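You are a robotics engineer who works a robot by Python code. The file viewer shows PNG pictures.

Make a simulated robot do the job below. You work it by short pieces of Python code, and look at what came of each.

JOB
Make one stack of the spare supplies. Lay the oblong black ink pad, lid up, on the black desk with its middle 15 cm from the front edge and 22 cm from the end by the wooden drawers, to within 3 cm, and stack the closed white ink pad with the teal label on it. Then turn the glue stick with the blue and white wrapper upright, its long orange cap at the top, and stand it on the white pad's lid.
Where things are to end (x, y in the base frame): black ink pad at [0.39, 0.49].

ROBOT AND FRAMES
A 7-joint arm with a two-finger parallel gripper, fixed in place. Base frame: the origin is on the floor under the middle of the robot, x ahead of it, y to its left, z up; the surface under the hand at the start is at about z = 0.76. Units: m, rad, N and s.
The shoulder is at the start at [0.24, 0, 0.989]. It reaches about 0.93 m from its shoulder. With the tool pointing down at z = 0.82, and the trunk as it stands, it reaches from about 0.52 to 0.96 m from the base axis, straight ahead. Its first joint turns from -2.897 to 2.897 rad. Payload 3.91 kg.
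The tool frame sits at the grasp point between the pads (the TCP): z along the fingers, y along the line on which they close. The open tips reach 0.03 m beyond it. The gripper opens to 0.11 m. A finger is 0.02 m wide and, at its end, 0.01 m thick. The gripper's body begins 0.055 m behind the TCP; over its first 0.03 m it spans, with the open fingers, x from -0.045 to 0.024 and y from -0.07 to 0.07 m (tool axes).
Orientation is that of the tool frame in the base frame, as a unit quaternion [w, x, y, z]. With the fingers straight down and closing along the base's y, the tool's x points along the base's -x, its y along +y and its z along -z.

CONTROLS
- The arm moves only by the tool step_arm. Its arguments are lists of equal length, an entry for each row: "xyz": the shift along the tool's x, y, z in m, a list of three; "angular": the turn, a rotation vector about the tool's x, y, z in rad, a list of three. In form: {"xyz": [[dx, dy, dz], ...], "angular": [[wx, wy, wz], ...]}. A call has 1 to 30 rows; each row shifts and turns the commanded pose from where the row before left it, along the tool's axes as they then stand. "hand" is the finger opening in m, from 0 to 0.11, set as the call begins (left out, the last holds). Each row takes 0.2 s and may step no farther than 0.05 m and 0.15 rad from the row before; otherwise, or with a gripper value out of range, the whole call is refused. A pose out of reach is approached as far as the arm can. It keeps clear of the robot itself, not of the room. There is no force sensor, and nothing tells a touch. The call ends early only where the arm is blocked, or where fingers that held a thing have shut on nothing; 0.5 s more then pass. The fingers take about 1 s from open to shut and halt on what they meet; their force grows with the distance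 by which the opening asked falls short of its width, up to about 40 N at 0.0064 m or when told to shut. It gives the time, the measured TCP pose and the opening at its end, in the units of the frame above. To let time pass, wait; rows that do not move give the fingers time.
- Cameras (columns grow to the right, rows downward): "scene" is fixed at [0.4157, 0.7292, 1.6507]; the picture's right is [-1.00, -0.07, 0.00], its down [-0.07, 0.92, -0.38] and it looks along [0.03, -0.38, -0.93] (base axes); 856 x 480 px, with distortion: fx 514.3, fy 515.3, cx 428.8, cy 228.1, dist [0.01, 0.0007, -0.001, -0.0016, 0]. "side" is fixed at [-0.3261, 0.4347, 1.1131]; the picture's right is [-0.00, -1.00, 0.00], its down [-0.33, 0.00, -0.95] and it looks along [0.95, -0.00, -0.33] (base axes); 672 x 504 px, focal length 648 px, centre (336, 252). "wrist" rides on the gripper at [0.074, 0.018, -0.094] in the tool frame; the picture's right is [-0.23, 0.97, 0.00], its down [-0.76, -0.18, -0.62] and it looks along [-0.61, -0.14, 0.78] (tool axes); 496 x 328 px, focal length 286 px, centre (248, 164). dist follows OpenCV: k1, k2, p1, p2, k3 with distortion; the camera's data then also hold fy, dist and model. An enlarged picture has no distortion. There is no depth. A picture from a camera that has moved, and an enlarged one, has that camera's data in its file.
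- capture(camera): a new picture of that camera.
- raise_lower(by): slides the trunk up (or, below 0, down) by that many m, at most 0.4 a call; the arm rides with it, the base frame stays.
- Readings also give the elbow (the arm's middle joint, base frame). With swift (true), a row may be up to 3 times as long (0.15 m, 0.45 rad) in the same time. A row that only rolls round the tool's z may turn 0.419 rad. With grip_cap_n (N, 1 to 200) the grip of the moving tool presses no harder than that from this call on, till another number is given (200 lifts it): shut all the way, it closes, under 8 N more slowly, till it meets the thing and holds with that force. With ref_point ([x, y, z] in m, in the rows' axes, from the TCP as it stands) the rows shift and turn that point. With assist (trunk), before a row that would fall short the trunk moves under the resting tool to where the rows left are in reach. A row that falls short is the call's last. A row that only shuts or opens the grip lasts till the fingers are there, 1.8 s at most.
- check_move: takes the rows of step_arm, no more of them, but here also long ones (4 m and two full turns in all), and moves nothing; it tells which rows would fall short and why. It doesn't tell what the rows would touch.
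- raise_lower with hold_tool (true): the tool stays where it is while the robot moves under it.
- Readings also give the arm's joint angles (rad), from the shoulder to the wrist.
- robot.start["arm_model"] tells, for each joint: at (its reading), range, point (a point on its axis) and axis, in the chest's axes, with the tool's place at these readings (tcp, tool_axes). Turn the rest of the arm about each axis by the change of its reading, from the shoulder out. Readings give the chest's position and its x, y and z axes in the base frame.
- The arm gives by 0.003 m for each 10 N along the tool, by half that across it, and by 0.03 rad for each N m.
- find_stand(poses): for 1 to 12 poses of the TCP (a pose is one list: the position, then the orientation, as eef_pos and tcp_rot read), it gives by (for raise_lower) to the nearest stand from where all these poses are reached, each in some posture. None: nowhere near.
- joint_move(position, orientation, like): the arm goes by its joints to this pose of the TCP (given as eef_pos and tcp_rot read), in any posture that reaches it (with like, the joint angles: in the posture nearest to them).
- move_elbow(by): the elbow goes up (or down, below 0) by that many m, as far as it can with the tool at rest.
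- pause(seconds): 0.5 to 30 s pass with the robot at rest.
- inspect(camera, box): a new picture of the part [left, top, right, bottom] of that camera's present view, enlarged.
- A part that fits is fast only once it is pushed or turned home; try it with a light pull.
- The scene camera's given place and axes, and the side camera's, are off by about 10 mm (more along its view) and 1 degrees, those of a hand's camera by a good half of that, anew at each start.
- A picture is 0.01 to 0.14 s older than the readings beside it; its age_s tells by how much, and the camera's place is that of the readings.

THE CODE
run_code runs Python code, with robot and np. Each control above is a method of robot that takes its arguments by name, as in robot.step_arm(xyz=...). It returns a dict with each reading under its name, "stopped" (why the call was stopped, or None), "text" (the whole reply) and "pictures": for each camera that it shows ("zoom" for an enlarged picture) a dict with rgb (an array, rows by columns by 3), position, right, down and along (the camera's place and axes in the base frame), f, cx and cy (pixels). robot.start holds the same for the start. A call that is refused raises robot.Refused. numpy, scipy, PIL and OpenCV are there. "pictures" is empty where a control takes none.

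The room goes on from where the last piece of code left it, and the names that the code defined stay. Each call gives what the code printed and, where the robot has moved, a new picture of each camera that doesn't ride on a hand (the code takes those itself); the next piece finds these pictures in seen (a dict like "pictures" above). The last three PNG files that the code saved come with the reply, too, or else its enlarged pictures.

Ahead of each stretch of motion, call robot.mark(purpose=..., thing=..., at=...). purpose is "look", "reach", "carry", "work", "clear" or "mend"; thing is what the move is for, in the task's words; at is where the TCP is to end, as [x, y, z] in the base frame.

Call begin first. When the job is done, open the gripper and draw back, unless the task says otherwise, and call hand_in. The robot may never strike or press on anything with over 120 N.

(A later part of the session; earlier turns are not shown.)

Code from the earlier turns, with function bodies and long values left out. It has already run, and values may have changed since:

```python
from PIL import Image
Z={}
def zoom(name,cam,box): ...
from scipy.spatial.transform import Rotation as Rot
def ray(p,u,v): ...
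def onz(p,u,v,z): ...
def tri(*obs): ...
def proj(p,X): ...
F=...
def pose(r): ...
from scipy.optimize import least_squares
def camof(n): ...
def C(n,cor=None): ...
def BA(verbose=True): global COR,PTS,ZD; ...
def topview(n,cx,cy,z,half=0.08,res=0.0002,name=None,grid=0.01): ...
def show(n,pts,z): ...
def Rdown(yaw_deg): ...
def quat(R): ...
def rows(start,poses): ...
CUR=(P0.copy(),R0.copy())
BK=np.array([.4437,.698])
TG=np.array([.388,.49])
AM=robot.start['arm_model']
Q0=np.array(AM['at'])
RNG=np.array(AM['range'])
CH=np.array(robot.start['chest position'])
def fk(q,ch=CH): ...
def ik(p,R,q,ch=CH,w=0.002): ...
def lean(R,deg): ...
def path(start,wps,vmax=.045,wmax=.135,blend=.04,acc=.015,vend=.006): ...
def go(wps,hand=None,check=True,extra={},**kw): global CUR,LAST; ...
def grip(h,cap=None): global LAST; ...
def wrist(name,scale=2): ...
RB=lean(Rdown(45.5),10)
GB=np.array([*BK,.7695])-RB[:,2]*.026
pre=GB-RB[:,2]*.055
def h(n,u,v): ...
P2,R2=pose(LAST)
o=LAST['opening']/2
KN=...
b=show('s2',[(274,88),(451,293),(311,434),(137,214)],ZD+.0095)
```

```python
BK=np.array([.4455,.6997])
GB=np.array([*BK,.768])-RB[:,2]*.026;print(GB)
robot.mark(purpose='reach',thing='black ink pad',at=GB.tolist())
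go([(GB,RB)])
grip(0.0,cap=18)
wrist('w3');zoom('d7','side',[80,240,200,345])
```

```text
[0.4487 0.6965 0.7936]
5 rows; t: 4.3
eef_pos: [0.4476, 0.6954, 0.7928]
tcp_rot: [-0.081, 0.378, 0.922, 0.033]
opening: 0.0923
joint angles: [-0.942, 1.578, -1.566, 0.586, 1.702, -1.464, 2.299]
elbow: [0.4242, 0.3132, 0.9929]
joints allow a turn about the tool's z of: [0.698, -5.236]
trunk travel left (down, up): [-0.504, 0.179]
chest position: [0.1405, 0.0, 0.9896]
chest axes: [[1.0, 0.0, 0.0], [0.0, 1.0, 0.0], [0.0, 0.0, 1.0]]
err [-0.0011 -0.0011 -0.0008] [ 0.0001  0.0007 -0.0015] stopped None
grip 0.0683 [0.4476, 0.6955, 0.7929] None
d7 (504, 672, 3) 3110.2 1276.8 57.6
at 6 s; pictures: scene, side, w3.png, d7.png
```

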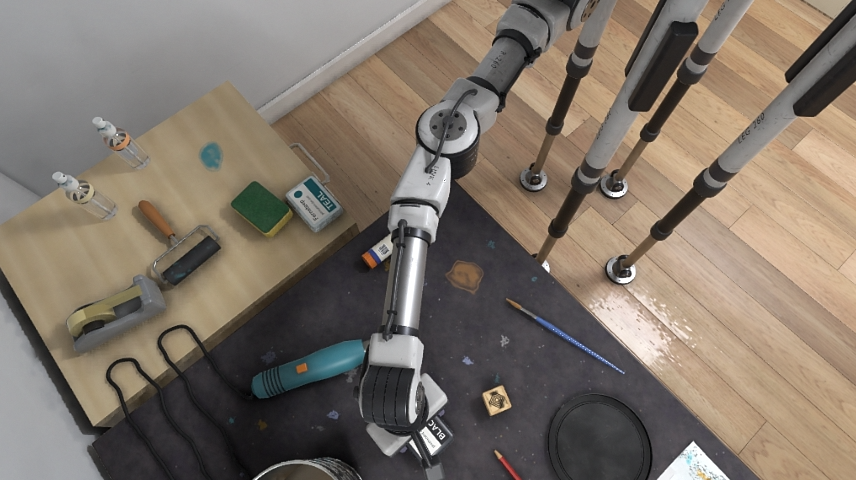

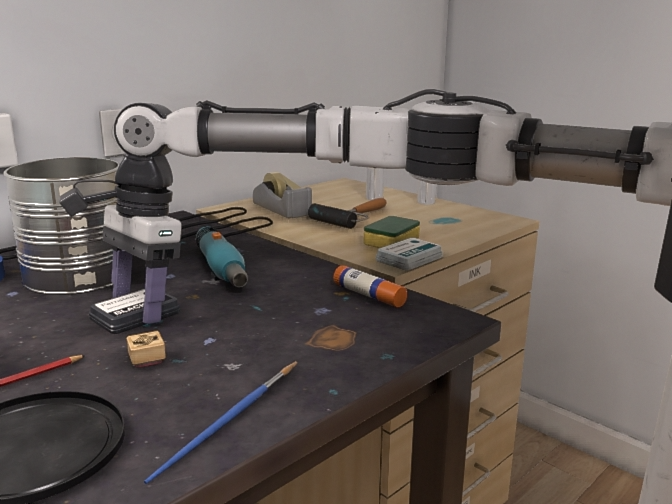

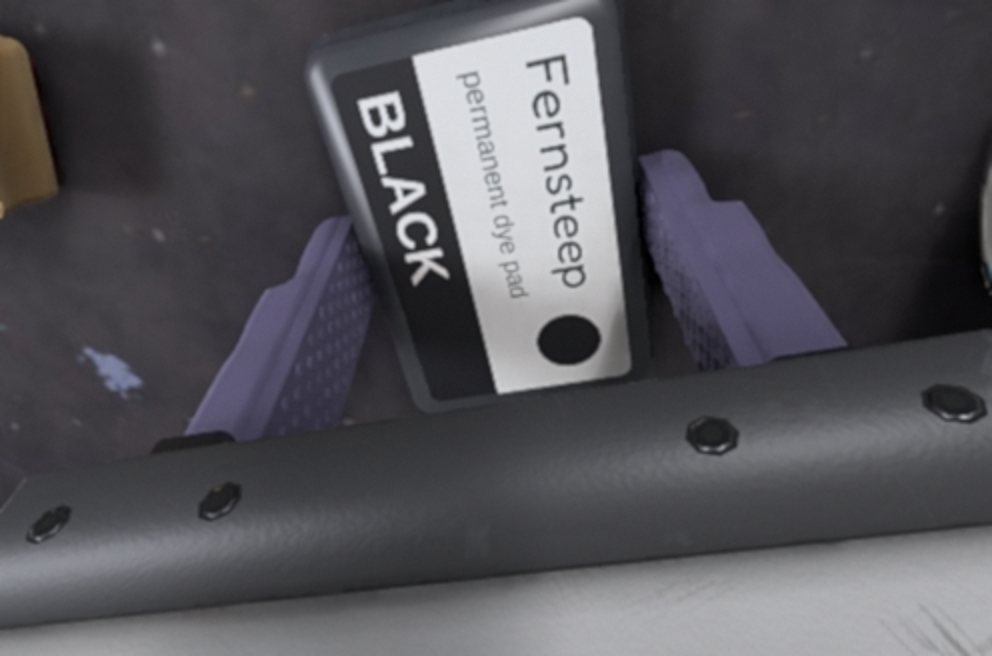

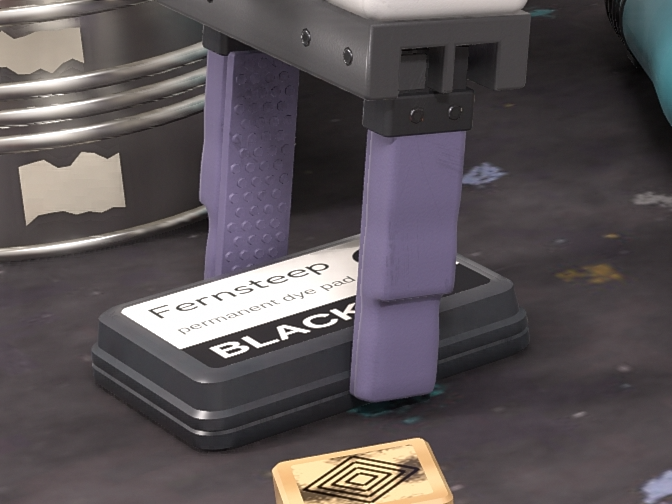

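```python
TG=np.array([.387,.489])
TB=GB+np.array([*(TG-BK),0]);up=np.array([0,0,.055])
robot.mark(purpose='carry',thing='black ink pad',at=TB.tolist())
go([(GB+up+[0,-.008,0],RB),(TB+up,RB),(TB,RB)],vend=.004)
wrist('w4');zoom('d8','side',[220,280,350,380])
```

```text
11 rows; t: 8.8
eef_pos: [0.3908, 0.4861, 0.809]
tcp_rot: [-0.076, 0.377, 0.922, 0.046]
opening: 0.0508
joint angles: [-0.284, 1.655, -1.574, 1.85, 1.665, -1.367, 2.908]
elbow: [0.5747, 0.1346, 1.0197]
joints allow a turn about the tool's z of: [0.0, -5.76]
trunk travel left (down, up): [-0.505, 0.178]
chest position: [0.1405, 0.0002, 0.9888]
chest axes: [[1.0, 0.0, 0.0004], [0.0, 1.0, 0.0006], [-0.0004, -0.0006, 1.0]]
stopped in row 11: the held thing left the tool; the commanded pose is now the measured one
err [0.0006 0.0003 0.0154] [ 0.0205 -0.0184 -0.002 ] stopped stopped in row 11: the held thing left the tool; the commanded pose is now the measured one
d8 (504, 672, 3) 3265.7 593.0 -141.1
at 10 s; pictures: scene, side, w4.png, d8.png
```

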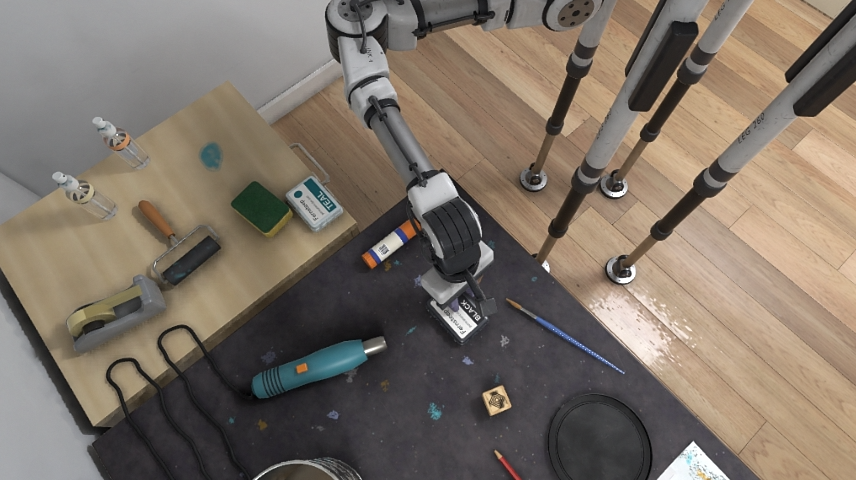

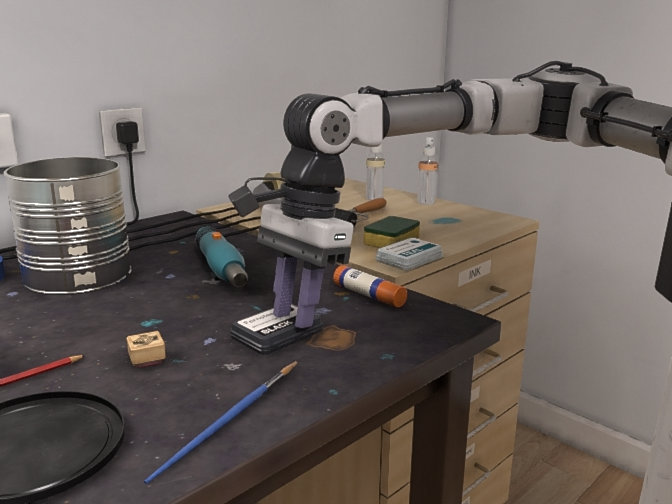

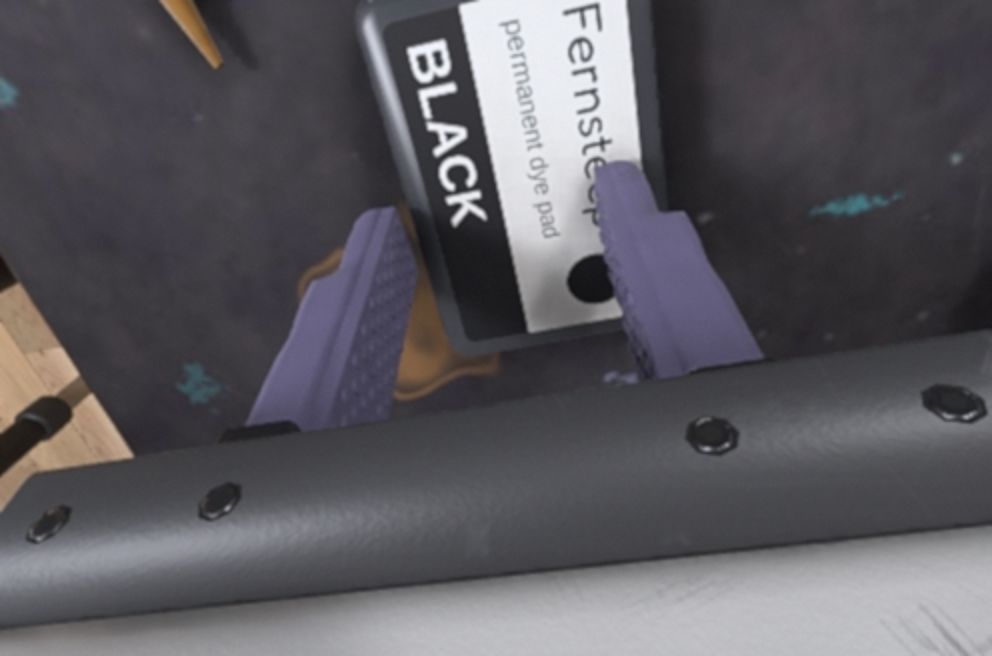

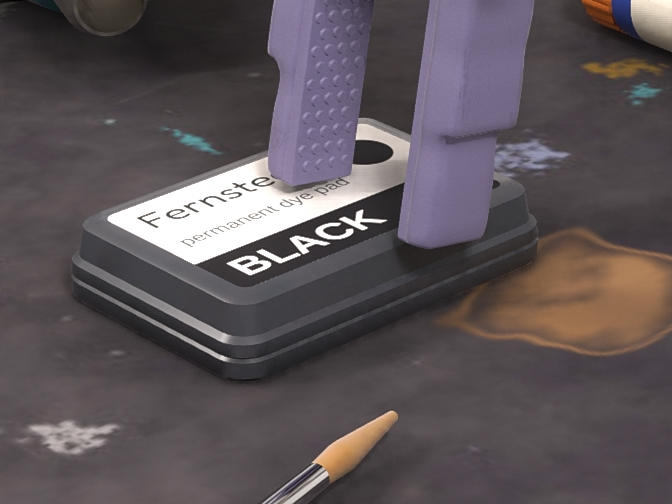

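```python
r=robot.capture(camera='wrist');print({k:v for k,v in r.items() if k!='pictures'})
print('bl_b',tri((C('d8'),194,265),(C('w4'),*h('',460,4)[1:])))
for k,(u,v) in {'bl_a':(527,332),'bl_b':(460,4),'dot':(594,279)}.items(): print(k,onz(C('w4'),*h('',u,v)[1:],.780))
print('bl_c',onz(C('d8'),103,215,.780))
zoom('s8','scene',[410,270,520,355]);zoom('d9','side',[225,295,330,365]);wrist('w5')
```

```text
{'stopped': None, 'text': 'taken', 'taken': ''}
bl_b (array([0.3544, 0.5277, 0.7814]), [0.0022, 0.0022])
bl_a [0.4114 0.4683 0.78  ]
bl_b [0.3546 0.5254 0.78  ]
dot [0.4169 0.4912 0.78  ]
bl_c [0.3834 0.5551 0.78  ]
s8 (479, 856, 3) 2902.5 223.5 -236.3
d9 (504, 672, 3) 4146.9 710.4 -247.2
at 11 s; pictures: s8.png, d9.png, w5.png
```

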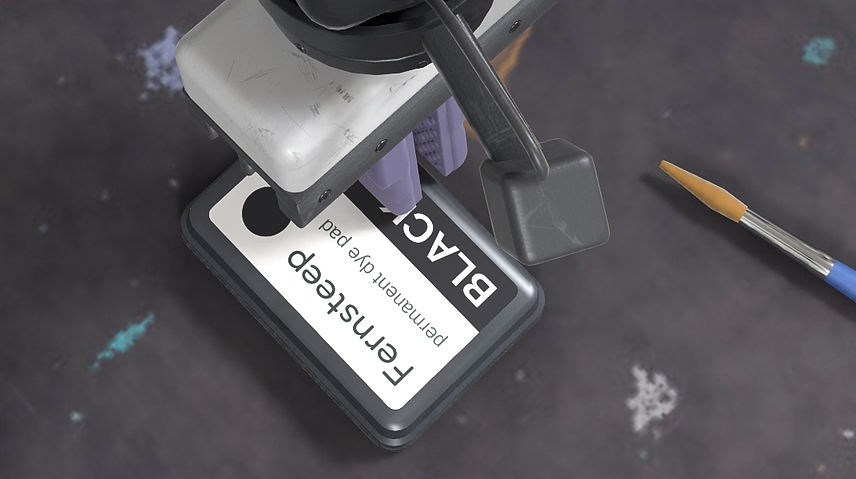

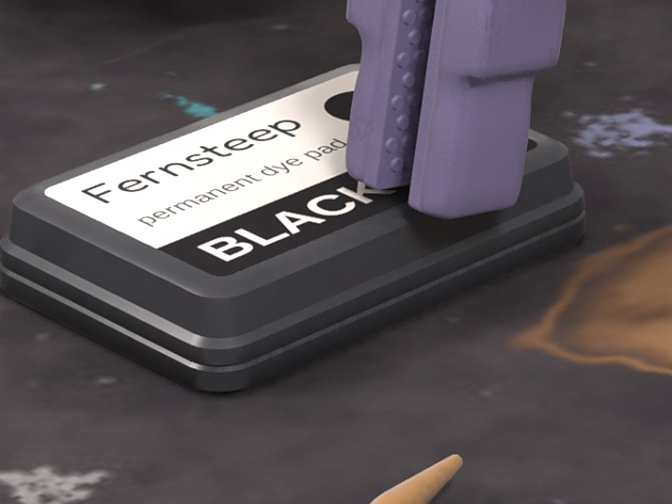

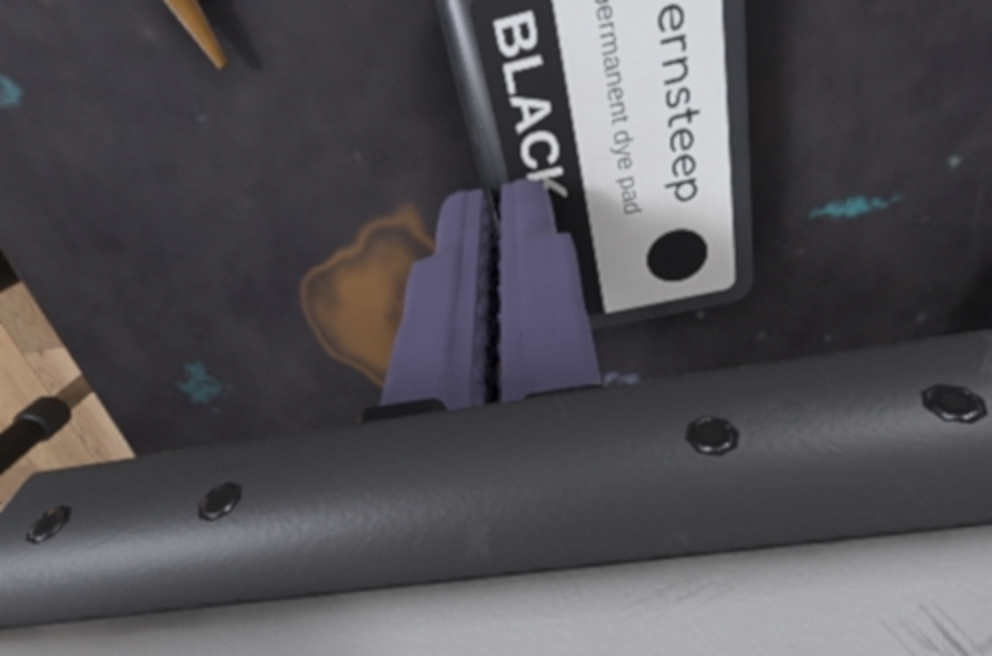

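```python
for k,ob in {'bl_a':[h('w5',606,313)],'bl_d':[h('w5',737,287),('s8',205,214)],'dot':[h('w5',677,255)],'bl_b':[('s8',479,333),('d9',157,247)],'bl_c':[('s8',394,414),('d9',39,190)]}.items():
    print(k,[onz(C(n),u,v,.780) for n,u,v in ob],PTS.get(k))
new=np.array([onz(C('w5'),*h('',606,313)[1:],.78),onz(C('s8'),205,214,.78),onz(C('s8'),479,333,.78),onz(C('s8'),394,414,.78)])[:,:2]
old=np.array([PTS[k] for k in('bl_a','bl_d','bl_b','bl_c')])[:,:2]
def rigid(old,new):
    a=old-old.mean(0);b=new-new.mean(0);th=np.arctan2((a[:,0]*b[:,1]-a[:,1]*b[:,0]).sum(),(a*b).sum())
    M=np.array([[np.cos(th),-np.sin(th)],[np.sin(th),np.cos(th)]]);return np.degrees(th),lambda p:M@(p-old.mean(0))+new.mean(0)
th,f=rigid(old,new);BK2=f(BK);print(th,BK2,np.linalg.norm(BK2-[.39,.49]))
print('label yaw',np.degrees(np.arctan2(*(new[3]-new[1])[::-1]))-90,np.degrees(np.arctan2(*(old[3]-old[1])[::-1]))-90)
# where the pad sat in the first grip
for k,(u,v) in {'bl_a':(497,393),'bl_b':(412,57),'blackdot':(569,340),'bl_d':(632,374),'bl_c':(590,13)}.items(): print(k,onz(C('w3'),*h('',u,v)[1:],.780)-PTS[k])
R=Rdown(45.5+th)
print(robot.check_move(**rows(CUR,[(CUR[0]+[0,0,.02],CUR[1]),([*BK2,.83],R),([*BK2,.7915],R),([*TG,.7915],R)]))['text'])
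print(ik(np.array([*TG,.7915]),R,np.array(LAST['joint angles'])))
```

```text
bl_a [array([0.4251, 0.4845, 0.78  ])] [0.4682 0.6655 0.7799]
bl_d [array([0.4488, 0.5099, 0.78  ]), array([0.4479, 0.5092, 0.78  ])] [0.4934 0.6898 0.7797]
dot [array([0.4296, 0.5079, 0.78  ])] None
bl_b [array([0.3644, 0.5401, 0.78  ]), array([0.3657, 0.5399, 0.78  ])] [0.4105 0.7227 0.7802]
bl_c [array([0.3886, 0.5654, 0.78  ]), array([0.3898, 0.5653, 0.78  ])] [0.4349 0.7473 0.7805]
1.7396845777995495 [0.4004 0.518 ] 0.02988447708829438
label yaw 46.554633506553245 45.46985420092824
bl_a [-0.001  -0.0019  0.0001]
bl_b [-0.     -0.0025 -0.0002]
blackdot [-0.0011 -0.0023 -0.0004]
bl_d [-0.0016 -0.0019  0.0003]
bl_c [-0.0005 -0.0025 -0.0005]
every row is in reach
(array([-0.398 ,  1.6865, -1.6479,  1.7703,  1.6694, -1.4727,  2.9053]), np.float64(3.877739051134091e-06))
at 11 s; pictures: scene, side
```

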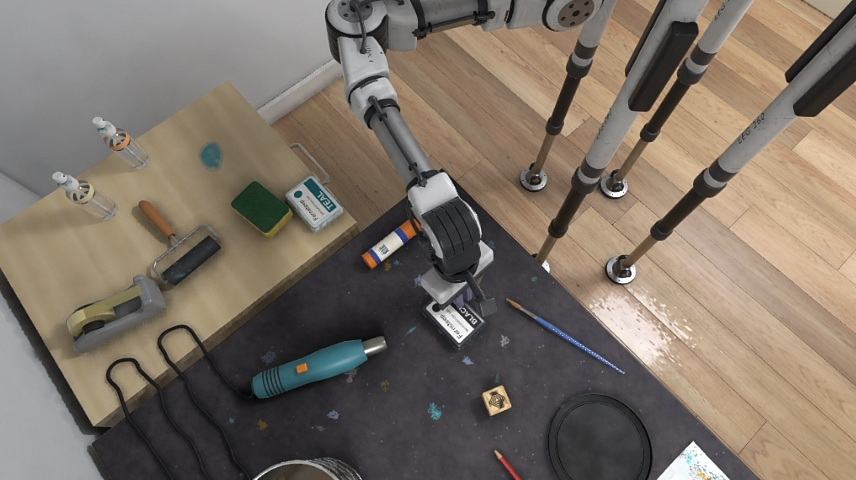

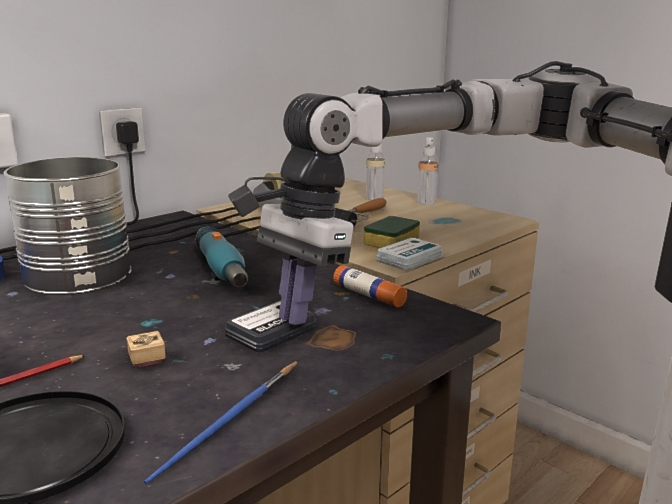

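```python
RB2=Rdown(47)
robot.mark(purpose='mend',thing='black ink pad',at=[*BK2,.7912])
go([(CUR[0]+[0,0,.022],CUR[1]),([*BK2,.833],RB2)],hand=.092,extra={'grip_cap_n':200})
wrist('w6');zoom('d10','side',[215,280,335,370])
```

```text
5 rows; t: 12.9
eef_pos: [0.3996, 0.5189, 0.8317]
tcp_rot: [0.0, 0.367, 0.93, -0.006]
opening: 0.0925
joint angles: [-0.457, 1.728, -1.6, 1.623, 1.735, -1.541, 2.826]
elbow: [0.544, 0.1898, 1.0442]
joints allow a turn about the tool's z of: [0.175, -5.76]
trunk travel left (down, up): [-0.505, 0.178]
chest position: [0.1386, -0.0004, 0.9895]
chest axes: [[1.0, 0.0, 0.0], [0.0, 1.0, -0.0001], [0.0, 0.0001, 1.0]]
err [-0.0008  0.0009 -0.0013] [-0.0112  0.0044 -0.0012] stopped None
d10 (504, 672, 3) 3628.6 677.6 -156.8
at 13 s; pictures: scene, side, w6.png, d10.png
```

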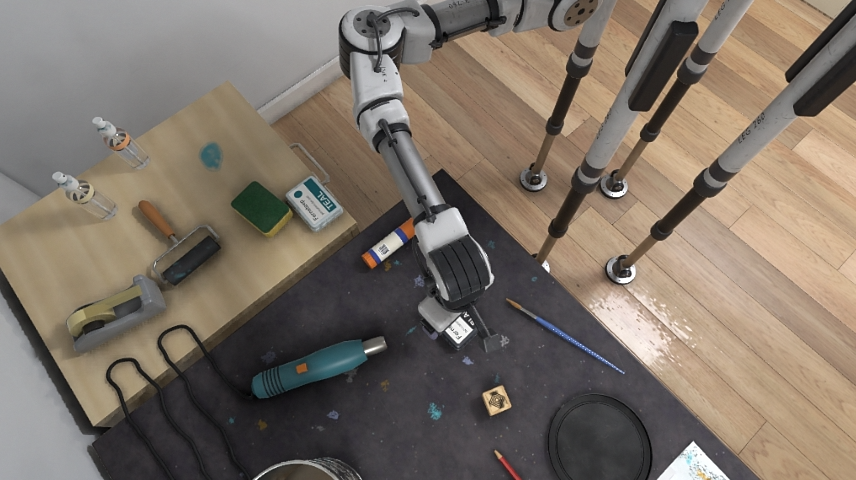

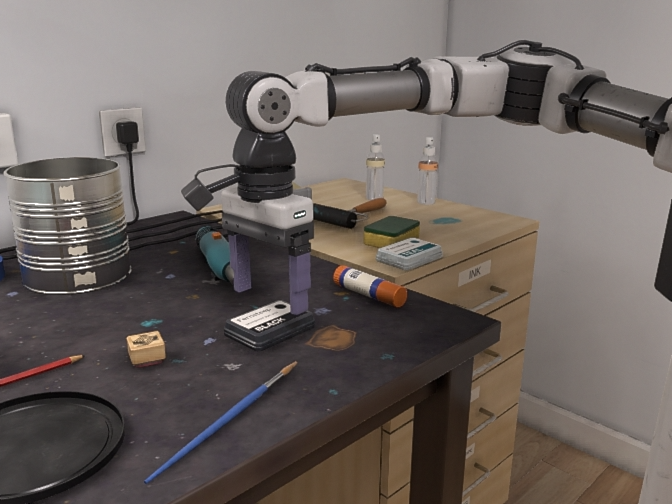

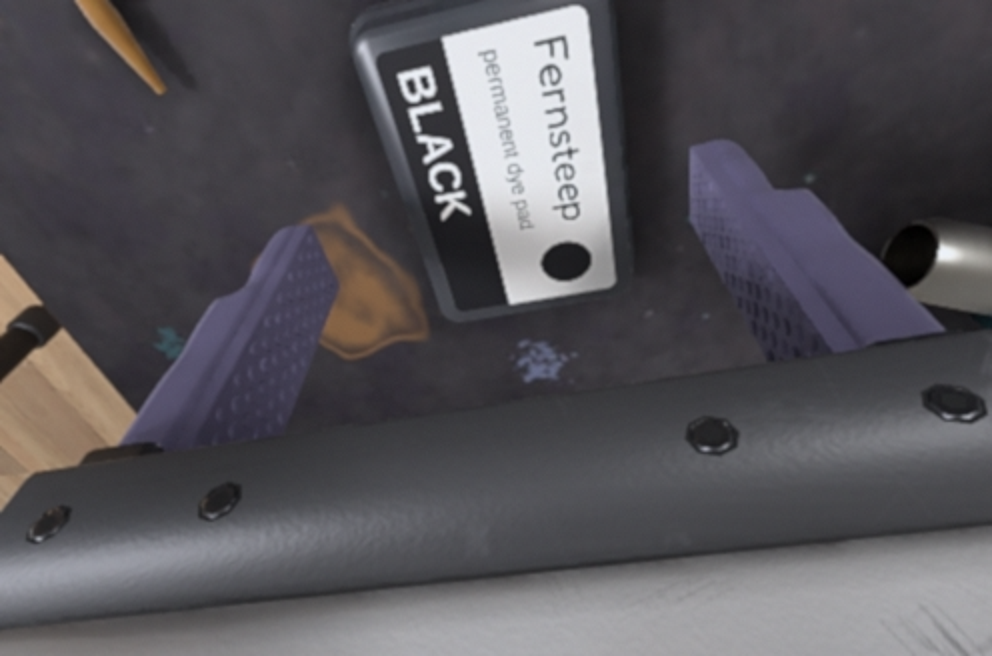

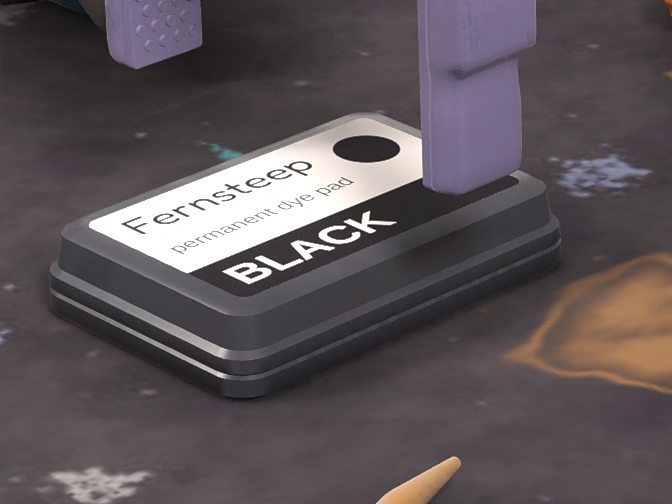

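```python
obs={'bl_a':(509,305),'bl_d':(617,287),'bl_b':(441,37),'bl_c':(587,3)}
new=np.array([onz(C('w6'),*h('',*obs[k])[1:],.780) for k in obs])[:,:2]
th,f=rigid(old,new);print(th,f(BK),BK2)
print(tri((C('w6'),*h('',566,261)[1:]),(C('d10'),366,149)),tri((C('w6'),*h('',441,37)[1:]),(C('d10'),186,273),(C('s8'),479,333)))
BK2=(BK2+f(BK))/2
CUR=pose(LAST)
robot.mark(purpose='mend',thing='black ink pad',at=[*BK2,.7915])
go([([*BK2,.7915],RB2)],vend=.004)
grip(0.0,cap=32)
wrist('w7');zoom('d11','side',[215,280,335,370])
```

```text
1.6017362150914802 [0.4017 0.5182] [0.4004 0.518 ]
(array([0.4295, 0.5088, 0.781 ]), [0.0002, 0.0002]) (array([0.3651, 0.5407, 0.7812]), [0.0009, 0.0007, 0.0007])
4 rows; t: 14.1
eef_pos: [0.3996, 0.5185, 0.7911]
tcp_rot: [-0.001, 0.367, 0.93, -0.002]
opening: 0.0925
joint angles: [-0.454, 1.684, -1.658, 1.641, 1.681, -1.477, 2.834]
elbow: [0.5467, 0.1899, 1.0277]
joints allow a turn about the tool's z of: [0.175, -5.76]
trunk travel left (down, up): [-0.505, 0.178]
chest position: [0.14, -0.0002, 0.9889]
chest axes: [[1.0, 0.0, 0.0], [0.0, 1.0, 0.0], [0.0, 0.0, 1.0]]
err [-0.0015  0.0004 -0.0004] [-0.003   0.0033 -0.0012] stopped None
grip 0.0682 [0.3996, 0.5183, 0.7912] None
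d11 (504, 672, 3) 3628.6 677.6 -156.8
at 16 s; pictures: scene, side, w7.png, d11.png
```

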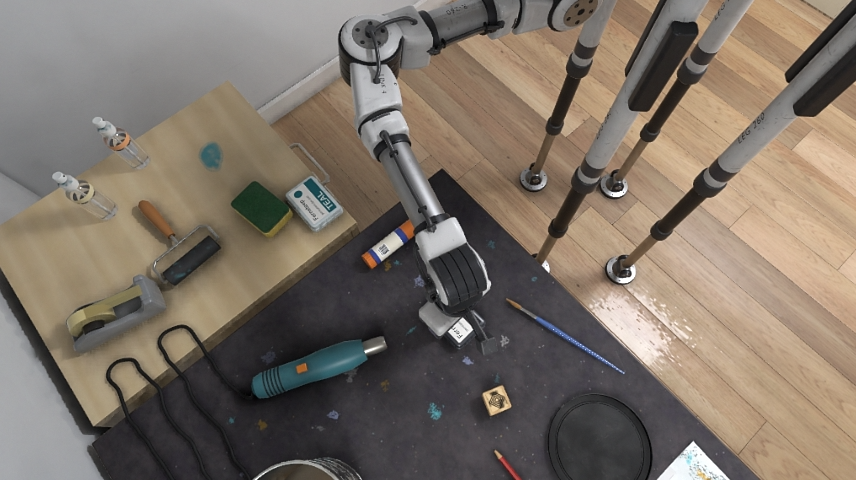

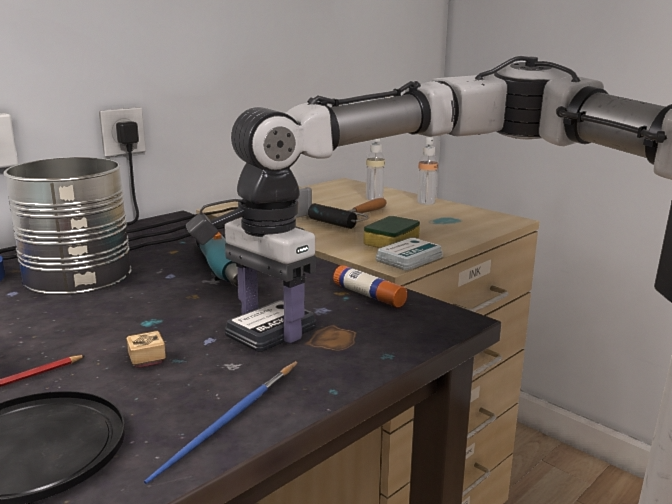

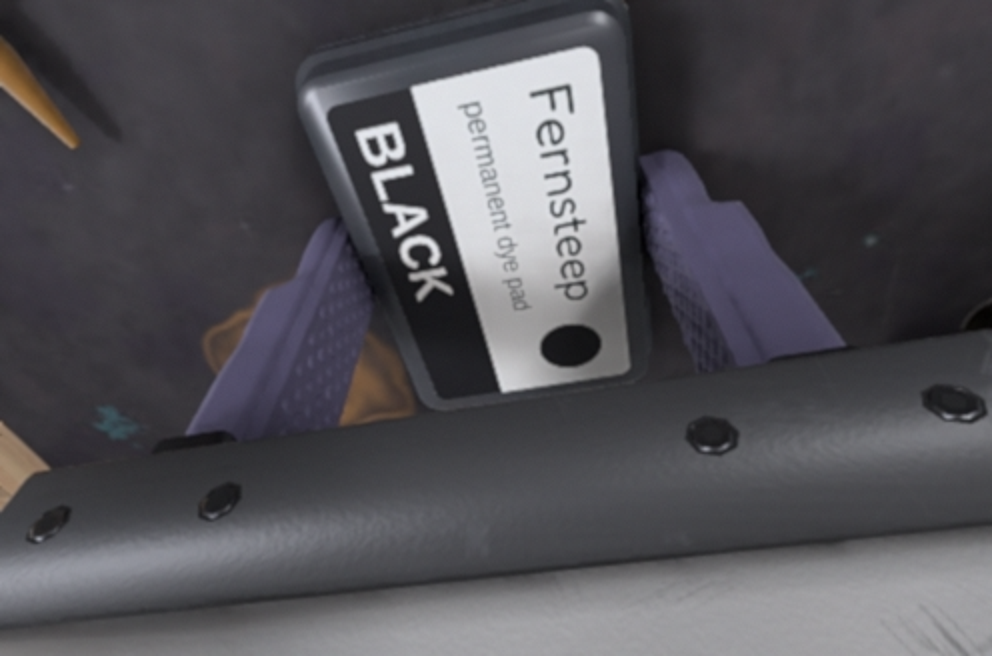

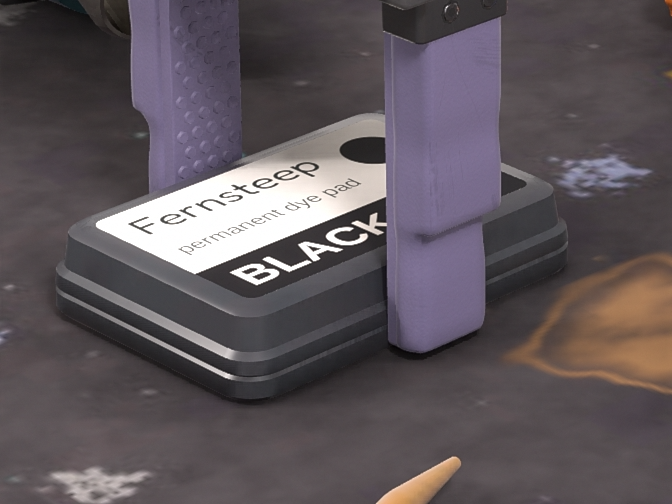

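```python
TG=np.array([.388,.489])
robot.mark(purpose='mend',thing='black ink pad',at=[*TG,.7915])
go([([*BK2,.801],RB2),([*TG,.801],RB2)],vmax=.015,wmax=.05,blend=.008)
wrist('w8');zoom('d12','side',[235,280,355,370])
```

```text
4 rows; t: 16.7
eef_pos: [0.3888, 0.4886, 0.7998]
tcp_rot: [-0.002, 0.367, 0.93, 0.002]
opening: 0.0682
joint angles: [-0.389, 1.693, -1.632, 1.77, 1.679, -1.482, 2.901]
elbow: [0.5558, 0.1669, 1.0322]
joints allow a turn about the tool's z of: [0.175, -5.76]
trunk travel left (down, up): [-0.505, 0.178]
chest position: [0.14, -0.0002, 0.9889]
chest axes: [[1.0, 0.0, 0.0], [0.0, 1.0, 0.0], [0.0, 0.0, 1.0]]
err [ 0.0008 -0.0004 -0.0012] [ 0.0052  0.0023 -0.0012] stopped None
d12 (504, 672, 3) 3628.6 565.6 -156.8
at 17 s; pictures: scene, side, w8.png, d12.png
```

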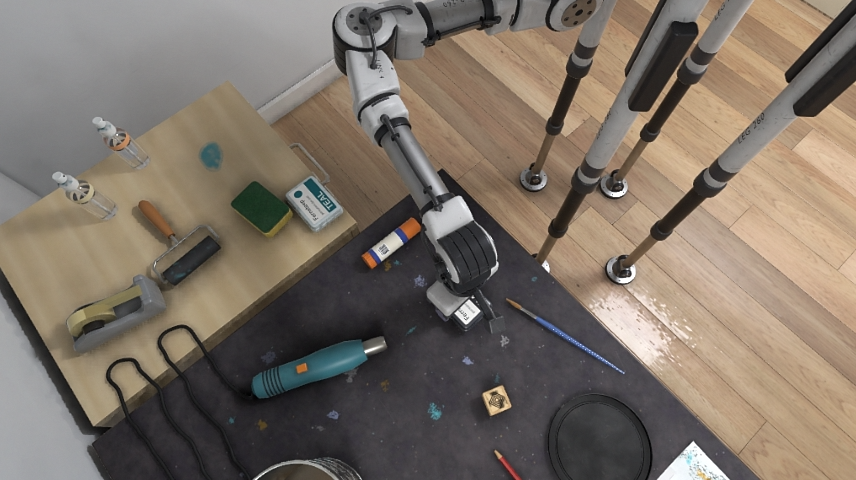

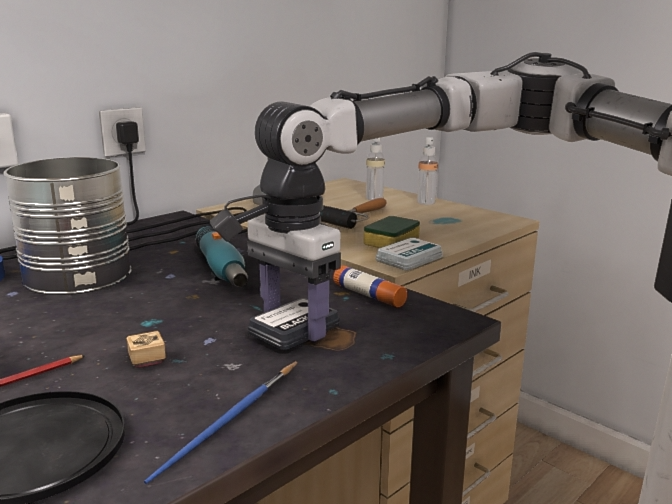

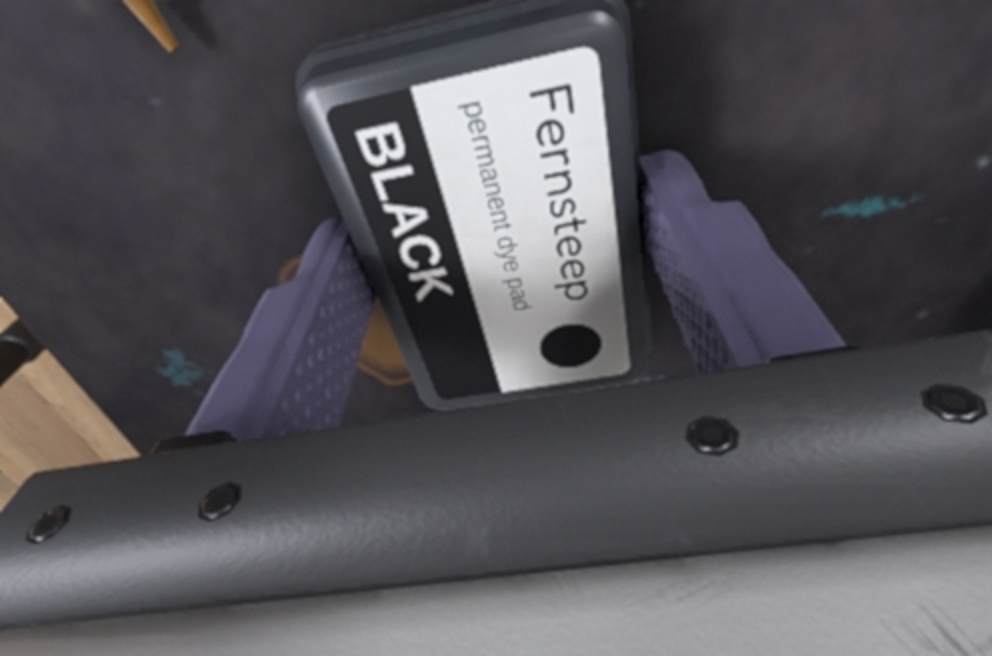

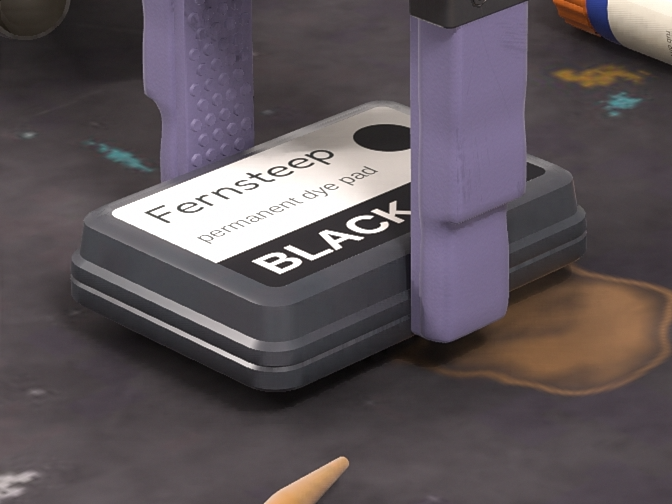

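```python
go([([*TG,.7918],RB2)],vend=.003)
robot.mark(purpose='clear',thing='black ink pad',at=[*TG,.85])
grip(.088)
b=show('s5',[(405,57),(604,275),(431,405),(246,183)],.770)
print(b.mean(0),[np.linalg.norm(b[i]-b[i-1]) for i in range(4)],[np.degrees(np.arctan2(*(b[i]-b[i-1])[1::-1])) for i in range(4)])
print('label');b=show('s5',[(402,76),(560,250),(422,357),(267,176)],.7803)
print(b.mean(0),[np.linalg.norm(b[i]-b[i-1]) for i in range(4)],[np.degrees(np.arctan2(*(b[i]-b[i-1])[1::-1])) for i in range(4)])
TL=b.mean(0)[:2];RT=Rdown(45)
sp=np.vstack([show('s5',[(70,90),(279,259),(137,413)],.790),show('s5',[(297,303),(160,443)],.7603)])
print((sp-[*TL,0])@RT)
topview('s5',.68,.335,.7803,name='tv.png');zoom('d13','side',[235,280,355,370])
```

```text
2 rows; t: 17.4
eef_pos: [0.388, 0.4869, 0.7916]
tcp_rot: [-0.001, 0.367, 0.93, 0.001]
opening: 0.0682
joint angles: [-0.391, 1.681, -1.642, 1.773, 1.667, -1.477, 2.904]
elbow: [0.5581, 0.1681, 1.029]
joints allow a turn about the tool's z of: [0.0, -5.76]
trunk travel left (down, up): [-0.505, 0.178]
chest position: [0.14, -0.0003, 0.9889]
chest axes: [[1.0, 0.0, 0.0], [0.0, 1.0, 0.0001], [0.0, -0.0001, 1.0]]
err [ 0.     -0.0021 -0.0002] [ 0.0026  0.0011 -0.0012] stopped None
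grip 0.0884 [0.3879, 0.487, 0.7915] None
[0.685  0.2599 0.77  ]
[0.6113 0.3325 0.77  ]
[0.6586 0.3789 0.77  ]
[0.7283 0.3073 0.77  ]
[0.6708 0.3197 0.77  ] [np.float64(0.06428283991029583), np.float64(0.10347314661404661), np.float64(0.06625427836045682), np.float64(0.0999289592575654)] [np.float64(-132.4011122320315), np.float64(135.3898073268443), np.float64(44.45012950742113), np.float64(-45.76290746652465)]
label
[0.6817 0.2721 0.7803]
[0.6236 0.3295 0.7803]
[0.6608 0.3675 0.7803]
[0.7185 0.3094 0.7803]
[0.6712 0.3196 0.7803] [np.float64(0.052398787062294096), np.float64(0.08161897492522292), np.float64(0.05317574954075012), np.float64(0.08181871953013221)] [np.float64(-134.57761330586834), np.float64(135.33932856008954), np.float64(45.63242663998195), np.float64(-45.20431999116053)]
[0.7818 0.2879 0.79  ]
[0.7066 0.3418 0.79  ]
[0.7405 0.3944 0.79  ]
[0.7086 0.3433 0.7603]
[0.743  0.3925 0.7603]
[[-0.1007  0.0558 -0.79  ]
 [-0.0094  0.0407 -0.79  ]
 [ 0.0038  0.102  -0.79  ]
 [-0.0097  0.0432 -0.7603]
 [ 0.0007  0.1023 -0.7603]]
d13 (504, 672, 3) 3628.6 565.6 -156.8
at 18 s; pictures: scene, side, tv.png, d13.png
```

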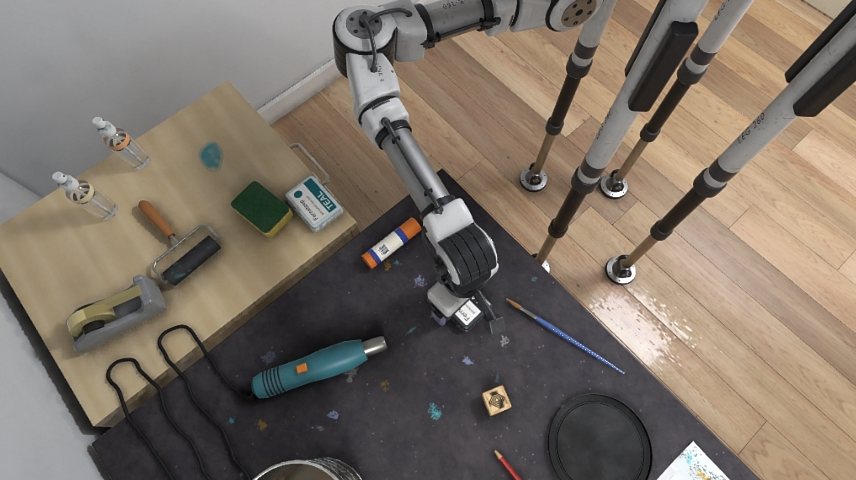

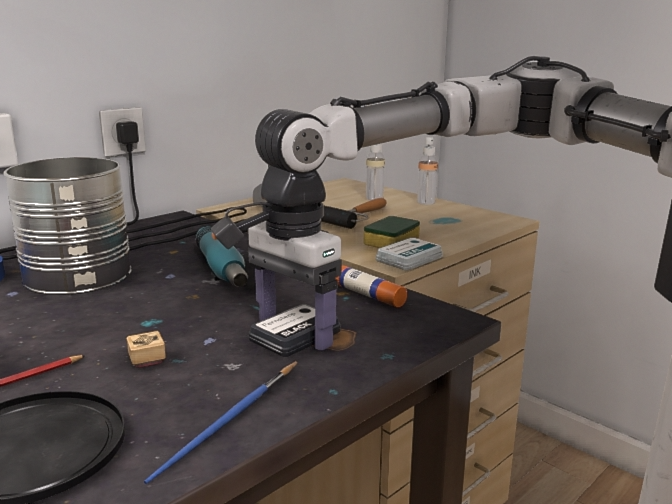

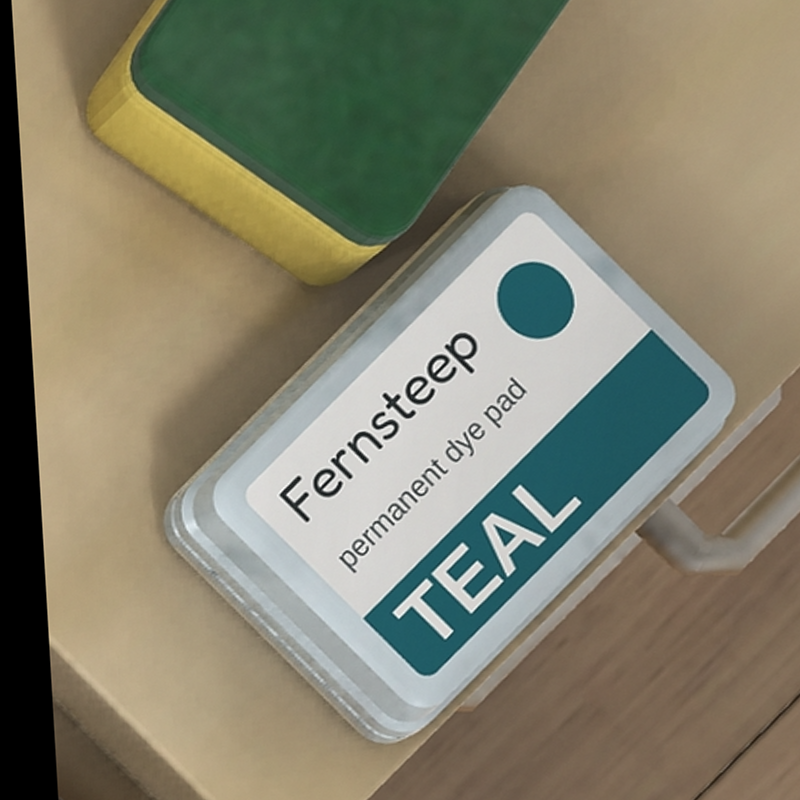

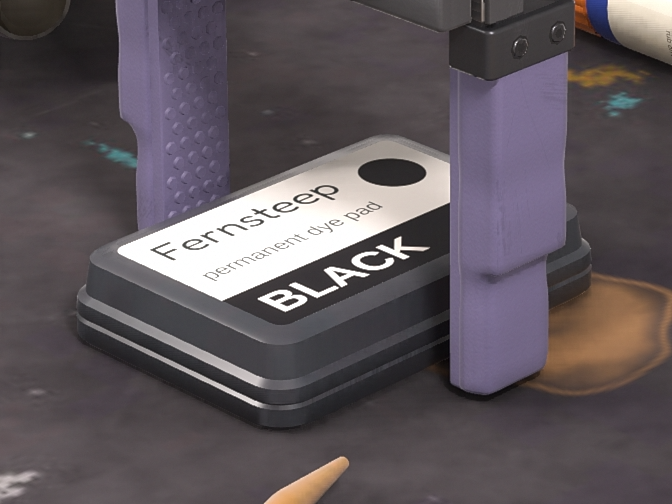

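```python
RT=Rdown(45.2)
GT=np.array([*TL,.7915])+RT[:,0]*.009
robot.mark(purpose='reach',thing='white ink pad with the teal label',at=GT.tolist())
go([([*TG,.87],RB2),([*GT[:2],.875],RT),([*GT[:2],.838],RT)],hand=.088)
wrist('w9');zoom('d14','side',[350,195,470,285]);zoom('s9','scene',[405,255,515,345])
```

```text
13 rows; t: 21.1
eef_pos: [0.6631, 0.3273, 0.837]
tcp_rot: [-0.002, 0.38, 0.925, 0.002]
opening: 0.0884
joint angles: [0.18, 1.691, -1.545, 1.663, 1.695, -1.58, 2.264]
elbow: [0.5953, -0.031, 1.0314]
joints allow a turn about the tool's z of: [0.698, -5.236]
trunk travel left (down, up): [-0.505, 0.178]
chest position: [0.1401, -0.0002, 0.9888]
chest axes: [[1.0, -0.0001, -0.0001], [0.0001, 1.0, -0.0001], [0.0001, 0.0001, 1.0]]
err [-0.0017  0.0013 -0.001 ] [0.0052 0.0022 0.0023] stopped None
d14 (504, 672, 3) 3628.6 -78.4 319.2
s9 (479, 856, 3) 2739.7 261.3 -143.0
at 21 s; pictures: scene, side, w9.png, d14.png, s9.png
```

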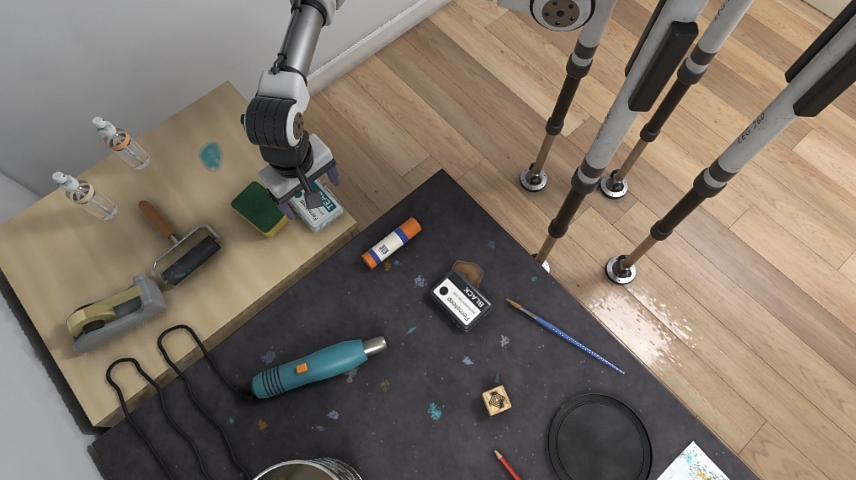

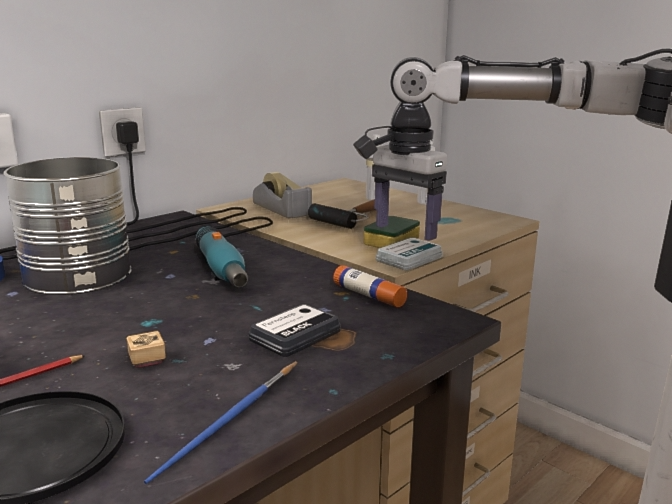

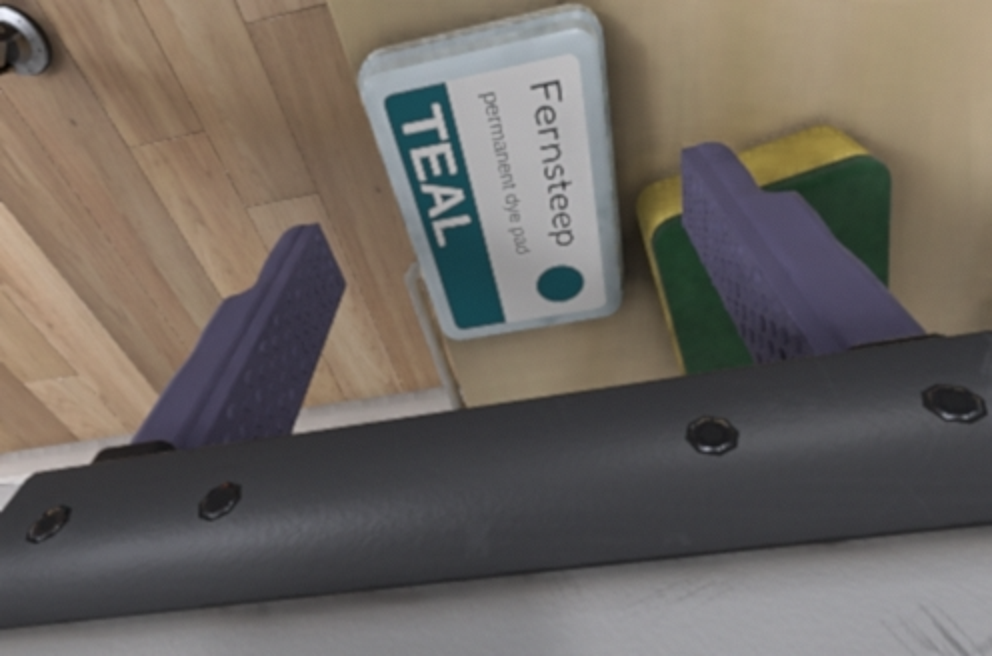

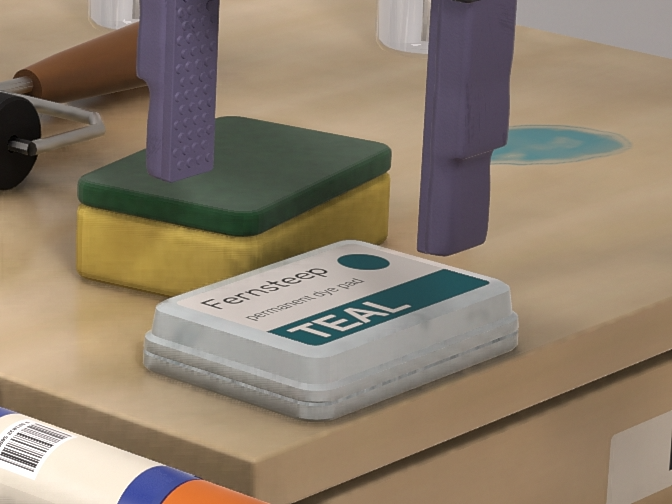

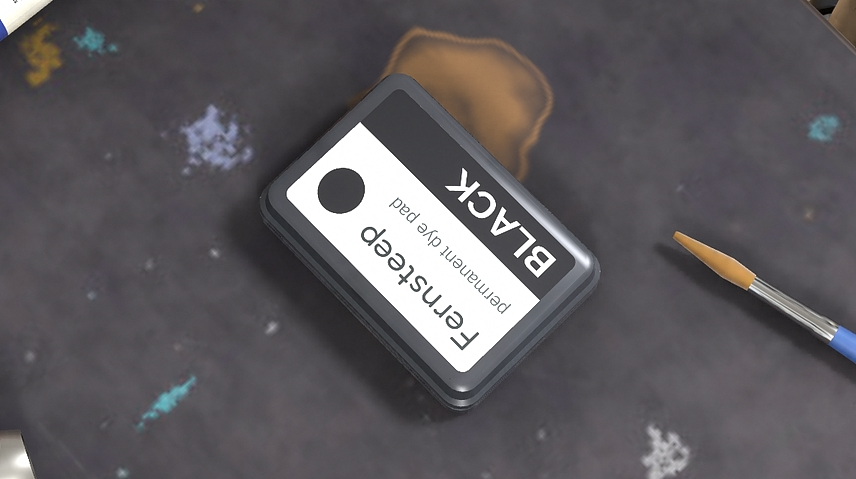

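```python
for k,uv in {'tealdot':(560,283),'teal_lab_c':(446,82),'teal_lab_d':(506,321)}.items():
    print(k,proj(C('w9'),PTS[k])*2+.5,uv);F[k].append(h('w9',*uv))
F['lav'].append(h('w6',541,361))
BA(False)
for k in('tealdot','teal_lab_c','teal_lab_d','drawercorner','blackdot'): print(k,PTS[k])
b=np.array([onz(C('w9'),*h('',u,v)[1:],PTS['tealdot'][2]) for u,v in[(381,96),(579,53),(608,306),(457,329)]]);print(b.mean(0),TL,[np.degrees(np.arctan2(*(b[i]-b[i-1])[1::-1])) for i in range(4)])
TL2=b.mean(0)[:2]
sp=np.array([onz(C('w9'),*h('',u,v)[1:],z) for u,v,z in[(648,183,.7603),(680,174,.7603),(740,153,.7603),(820,124,.7603),(660,223,.785),(865,154,.785)]]);print((sp-[*TL2,0])@RT)
new=np.array([onz(C('s9'),u,v,.7803) for u,v in[(360,122),(283,192),(540,300),(463,376)]])[:,:2]
th,f=rigid(old,new);BK3=f(BK);print('black',th,BK3)
b=show('s9',[(399,86),(579,262),(463,376),(283,192)],.7803);print(b.mean(0),[np.degrees(np.arctan2(*(b[i]-b[i-1])[1::-1])) for i in range(4)])
```

```text
tealdot [559.2077 282.1467] (560, 283)
teal_lab_c [437.6838  75.4169] (446, 82)
teal_lab_d [504.0057 321.7627] (506, 321)
{'scene': array([ 0.003 , -0.0039,  0.0137,  0.0112, -0.0135,  0.0139]), 'side': array([-0.0054, -0.0041,  0.0017, -0.0046,  0.0012, -0.0074]), 'wrist': array([-0.0004,  0.0095,  0.0016, -0.0018,  0.002 , -0.0137])} 0.7589031559029253 17.012219936121507
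tealdot [0.7018 0.3074 0.778 ]
teal_lab_c [0.6378 0.3414 0.7784]
teal_lab_d [0.6958 0.2839 0.7778]
drawercorner [0.5885 0.3492 0.7581]
blackdot [0.4743 0.6889 0.7792]
[0.6734 0.3188 0.778 ] [0.6712 0.3196] [np.float64(135.10605754834756), np.float64(44.681697009407564), np.float64(-44.86826306837321), np.float64(-135.78605778896357)]
[[-0.0076  0.0449 -0.7603]
 [-0.0066  0.0551 -0.7603]
 [-0.0035  0.0736 -0.7603]
 [ 0.0008  0.0968 -0.7603]
 [-0.0087  0.0434 -0.785 ]
 [ 0.0009  0.098  -0.785 ]]
black 1.9343001878920485 [0.3897 0.4875]
[0.4019 0.4408 0.7803]
[0.3418 0.4962 0.7803]
[0.3774 0.5351 0.7803]
[0.4377 0.4789 0.7803]
[0.3897 0.4877 0.7803] [np.float64(-133.1526986203074), np.float64(137.3410257184415), np.float64(47.53769363456761), np.float64(-42.95956698713303)]
at 21 s; pictures: none, as the robot has not moved
```

```python
TL=np.array([.6725,.3191])
GT=np.array([*TL,.7912])+RT[:,0]*.009
robot.mark(purpose='reach',thing='white ink pad with the teal label',at=GT.tolist())
r=go([(GT,RT)],vend=.004)
if r and not r['stopped'] and abs(r['eef_pos'][2]-GT[2])<.002: grip(0.0,cap=32)
wrist('w10');zoom('d15','side',[350,195,470,285])
```

```text
4 rows; t: 22.1
eef_pos: [0.6658, 0.3254, 0.7898]
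tcp_rot: [-0.001, 0.38, 0.925, 0.003]
opening: 0.0884
joint angles: [0.183, 1.639, -1.614, 1.67, 1.635, -1.517, 2.262]
elbow: [0.5978, -0.0298, 1.0131]
joints allow a turn about the tool's z of: [0.698, -5.236]
trunk travel left (down, up): [-0.505, 0.178]
chest position: [0.1404, -0.0008, 0.9886]
chest axes: [[1.0, 0.0, -0.0001], [0.0, 1.0, 0.0], [0.0001, 0.0, 1.0]]
err [-0.0003 -0.     -0.0014] [ 0.0063 -0.0004  0.0023] stopped None
grip 0.0682 [0.6658, 0.3254, 0.7899] None
d15 (504, 672, 3) 3628.6 -78.4 319.2
at 23 s; pictures: scene, side, w10.png, d15.png
```

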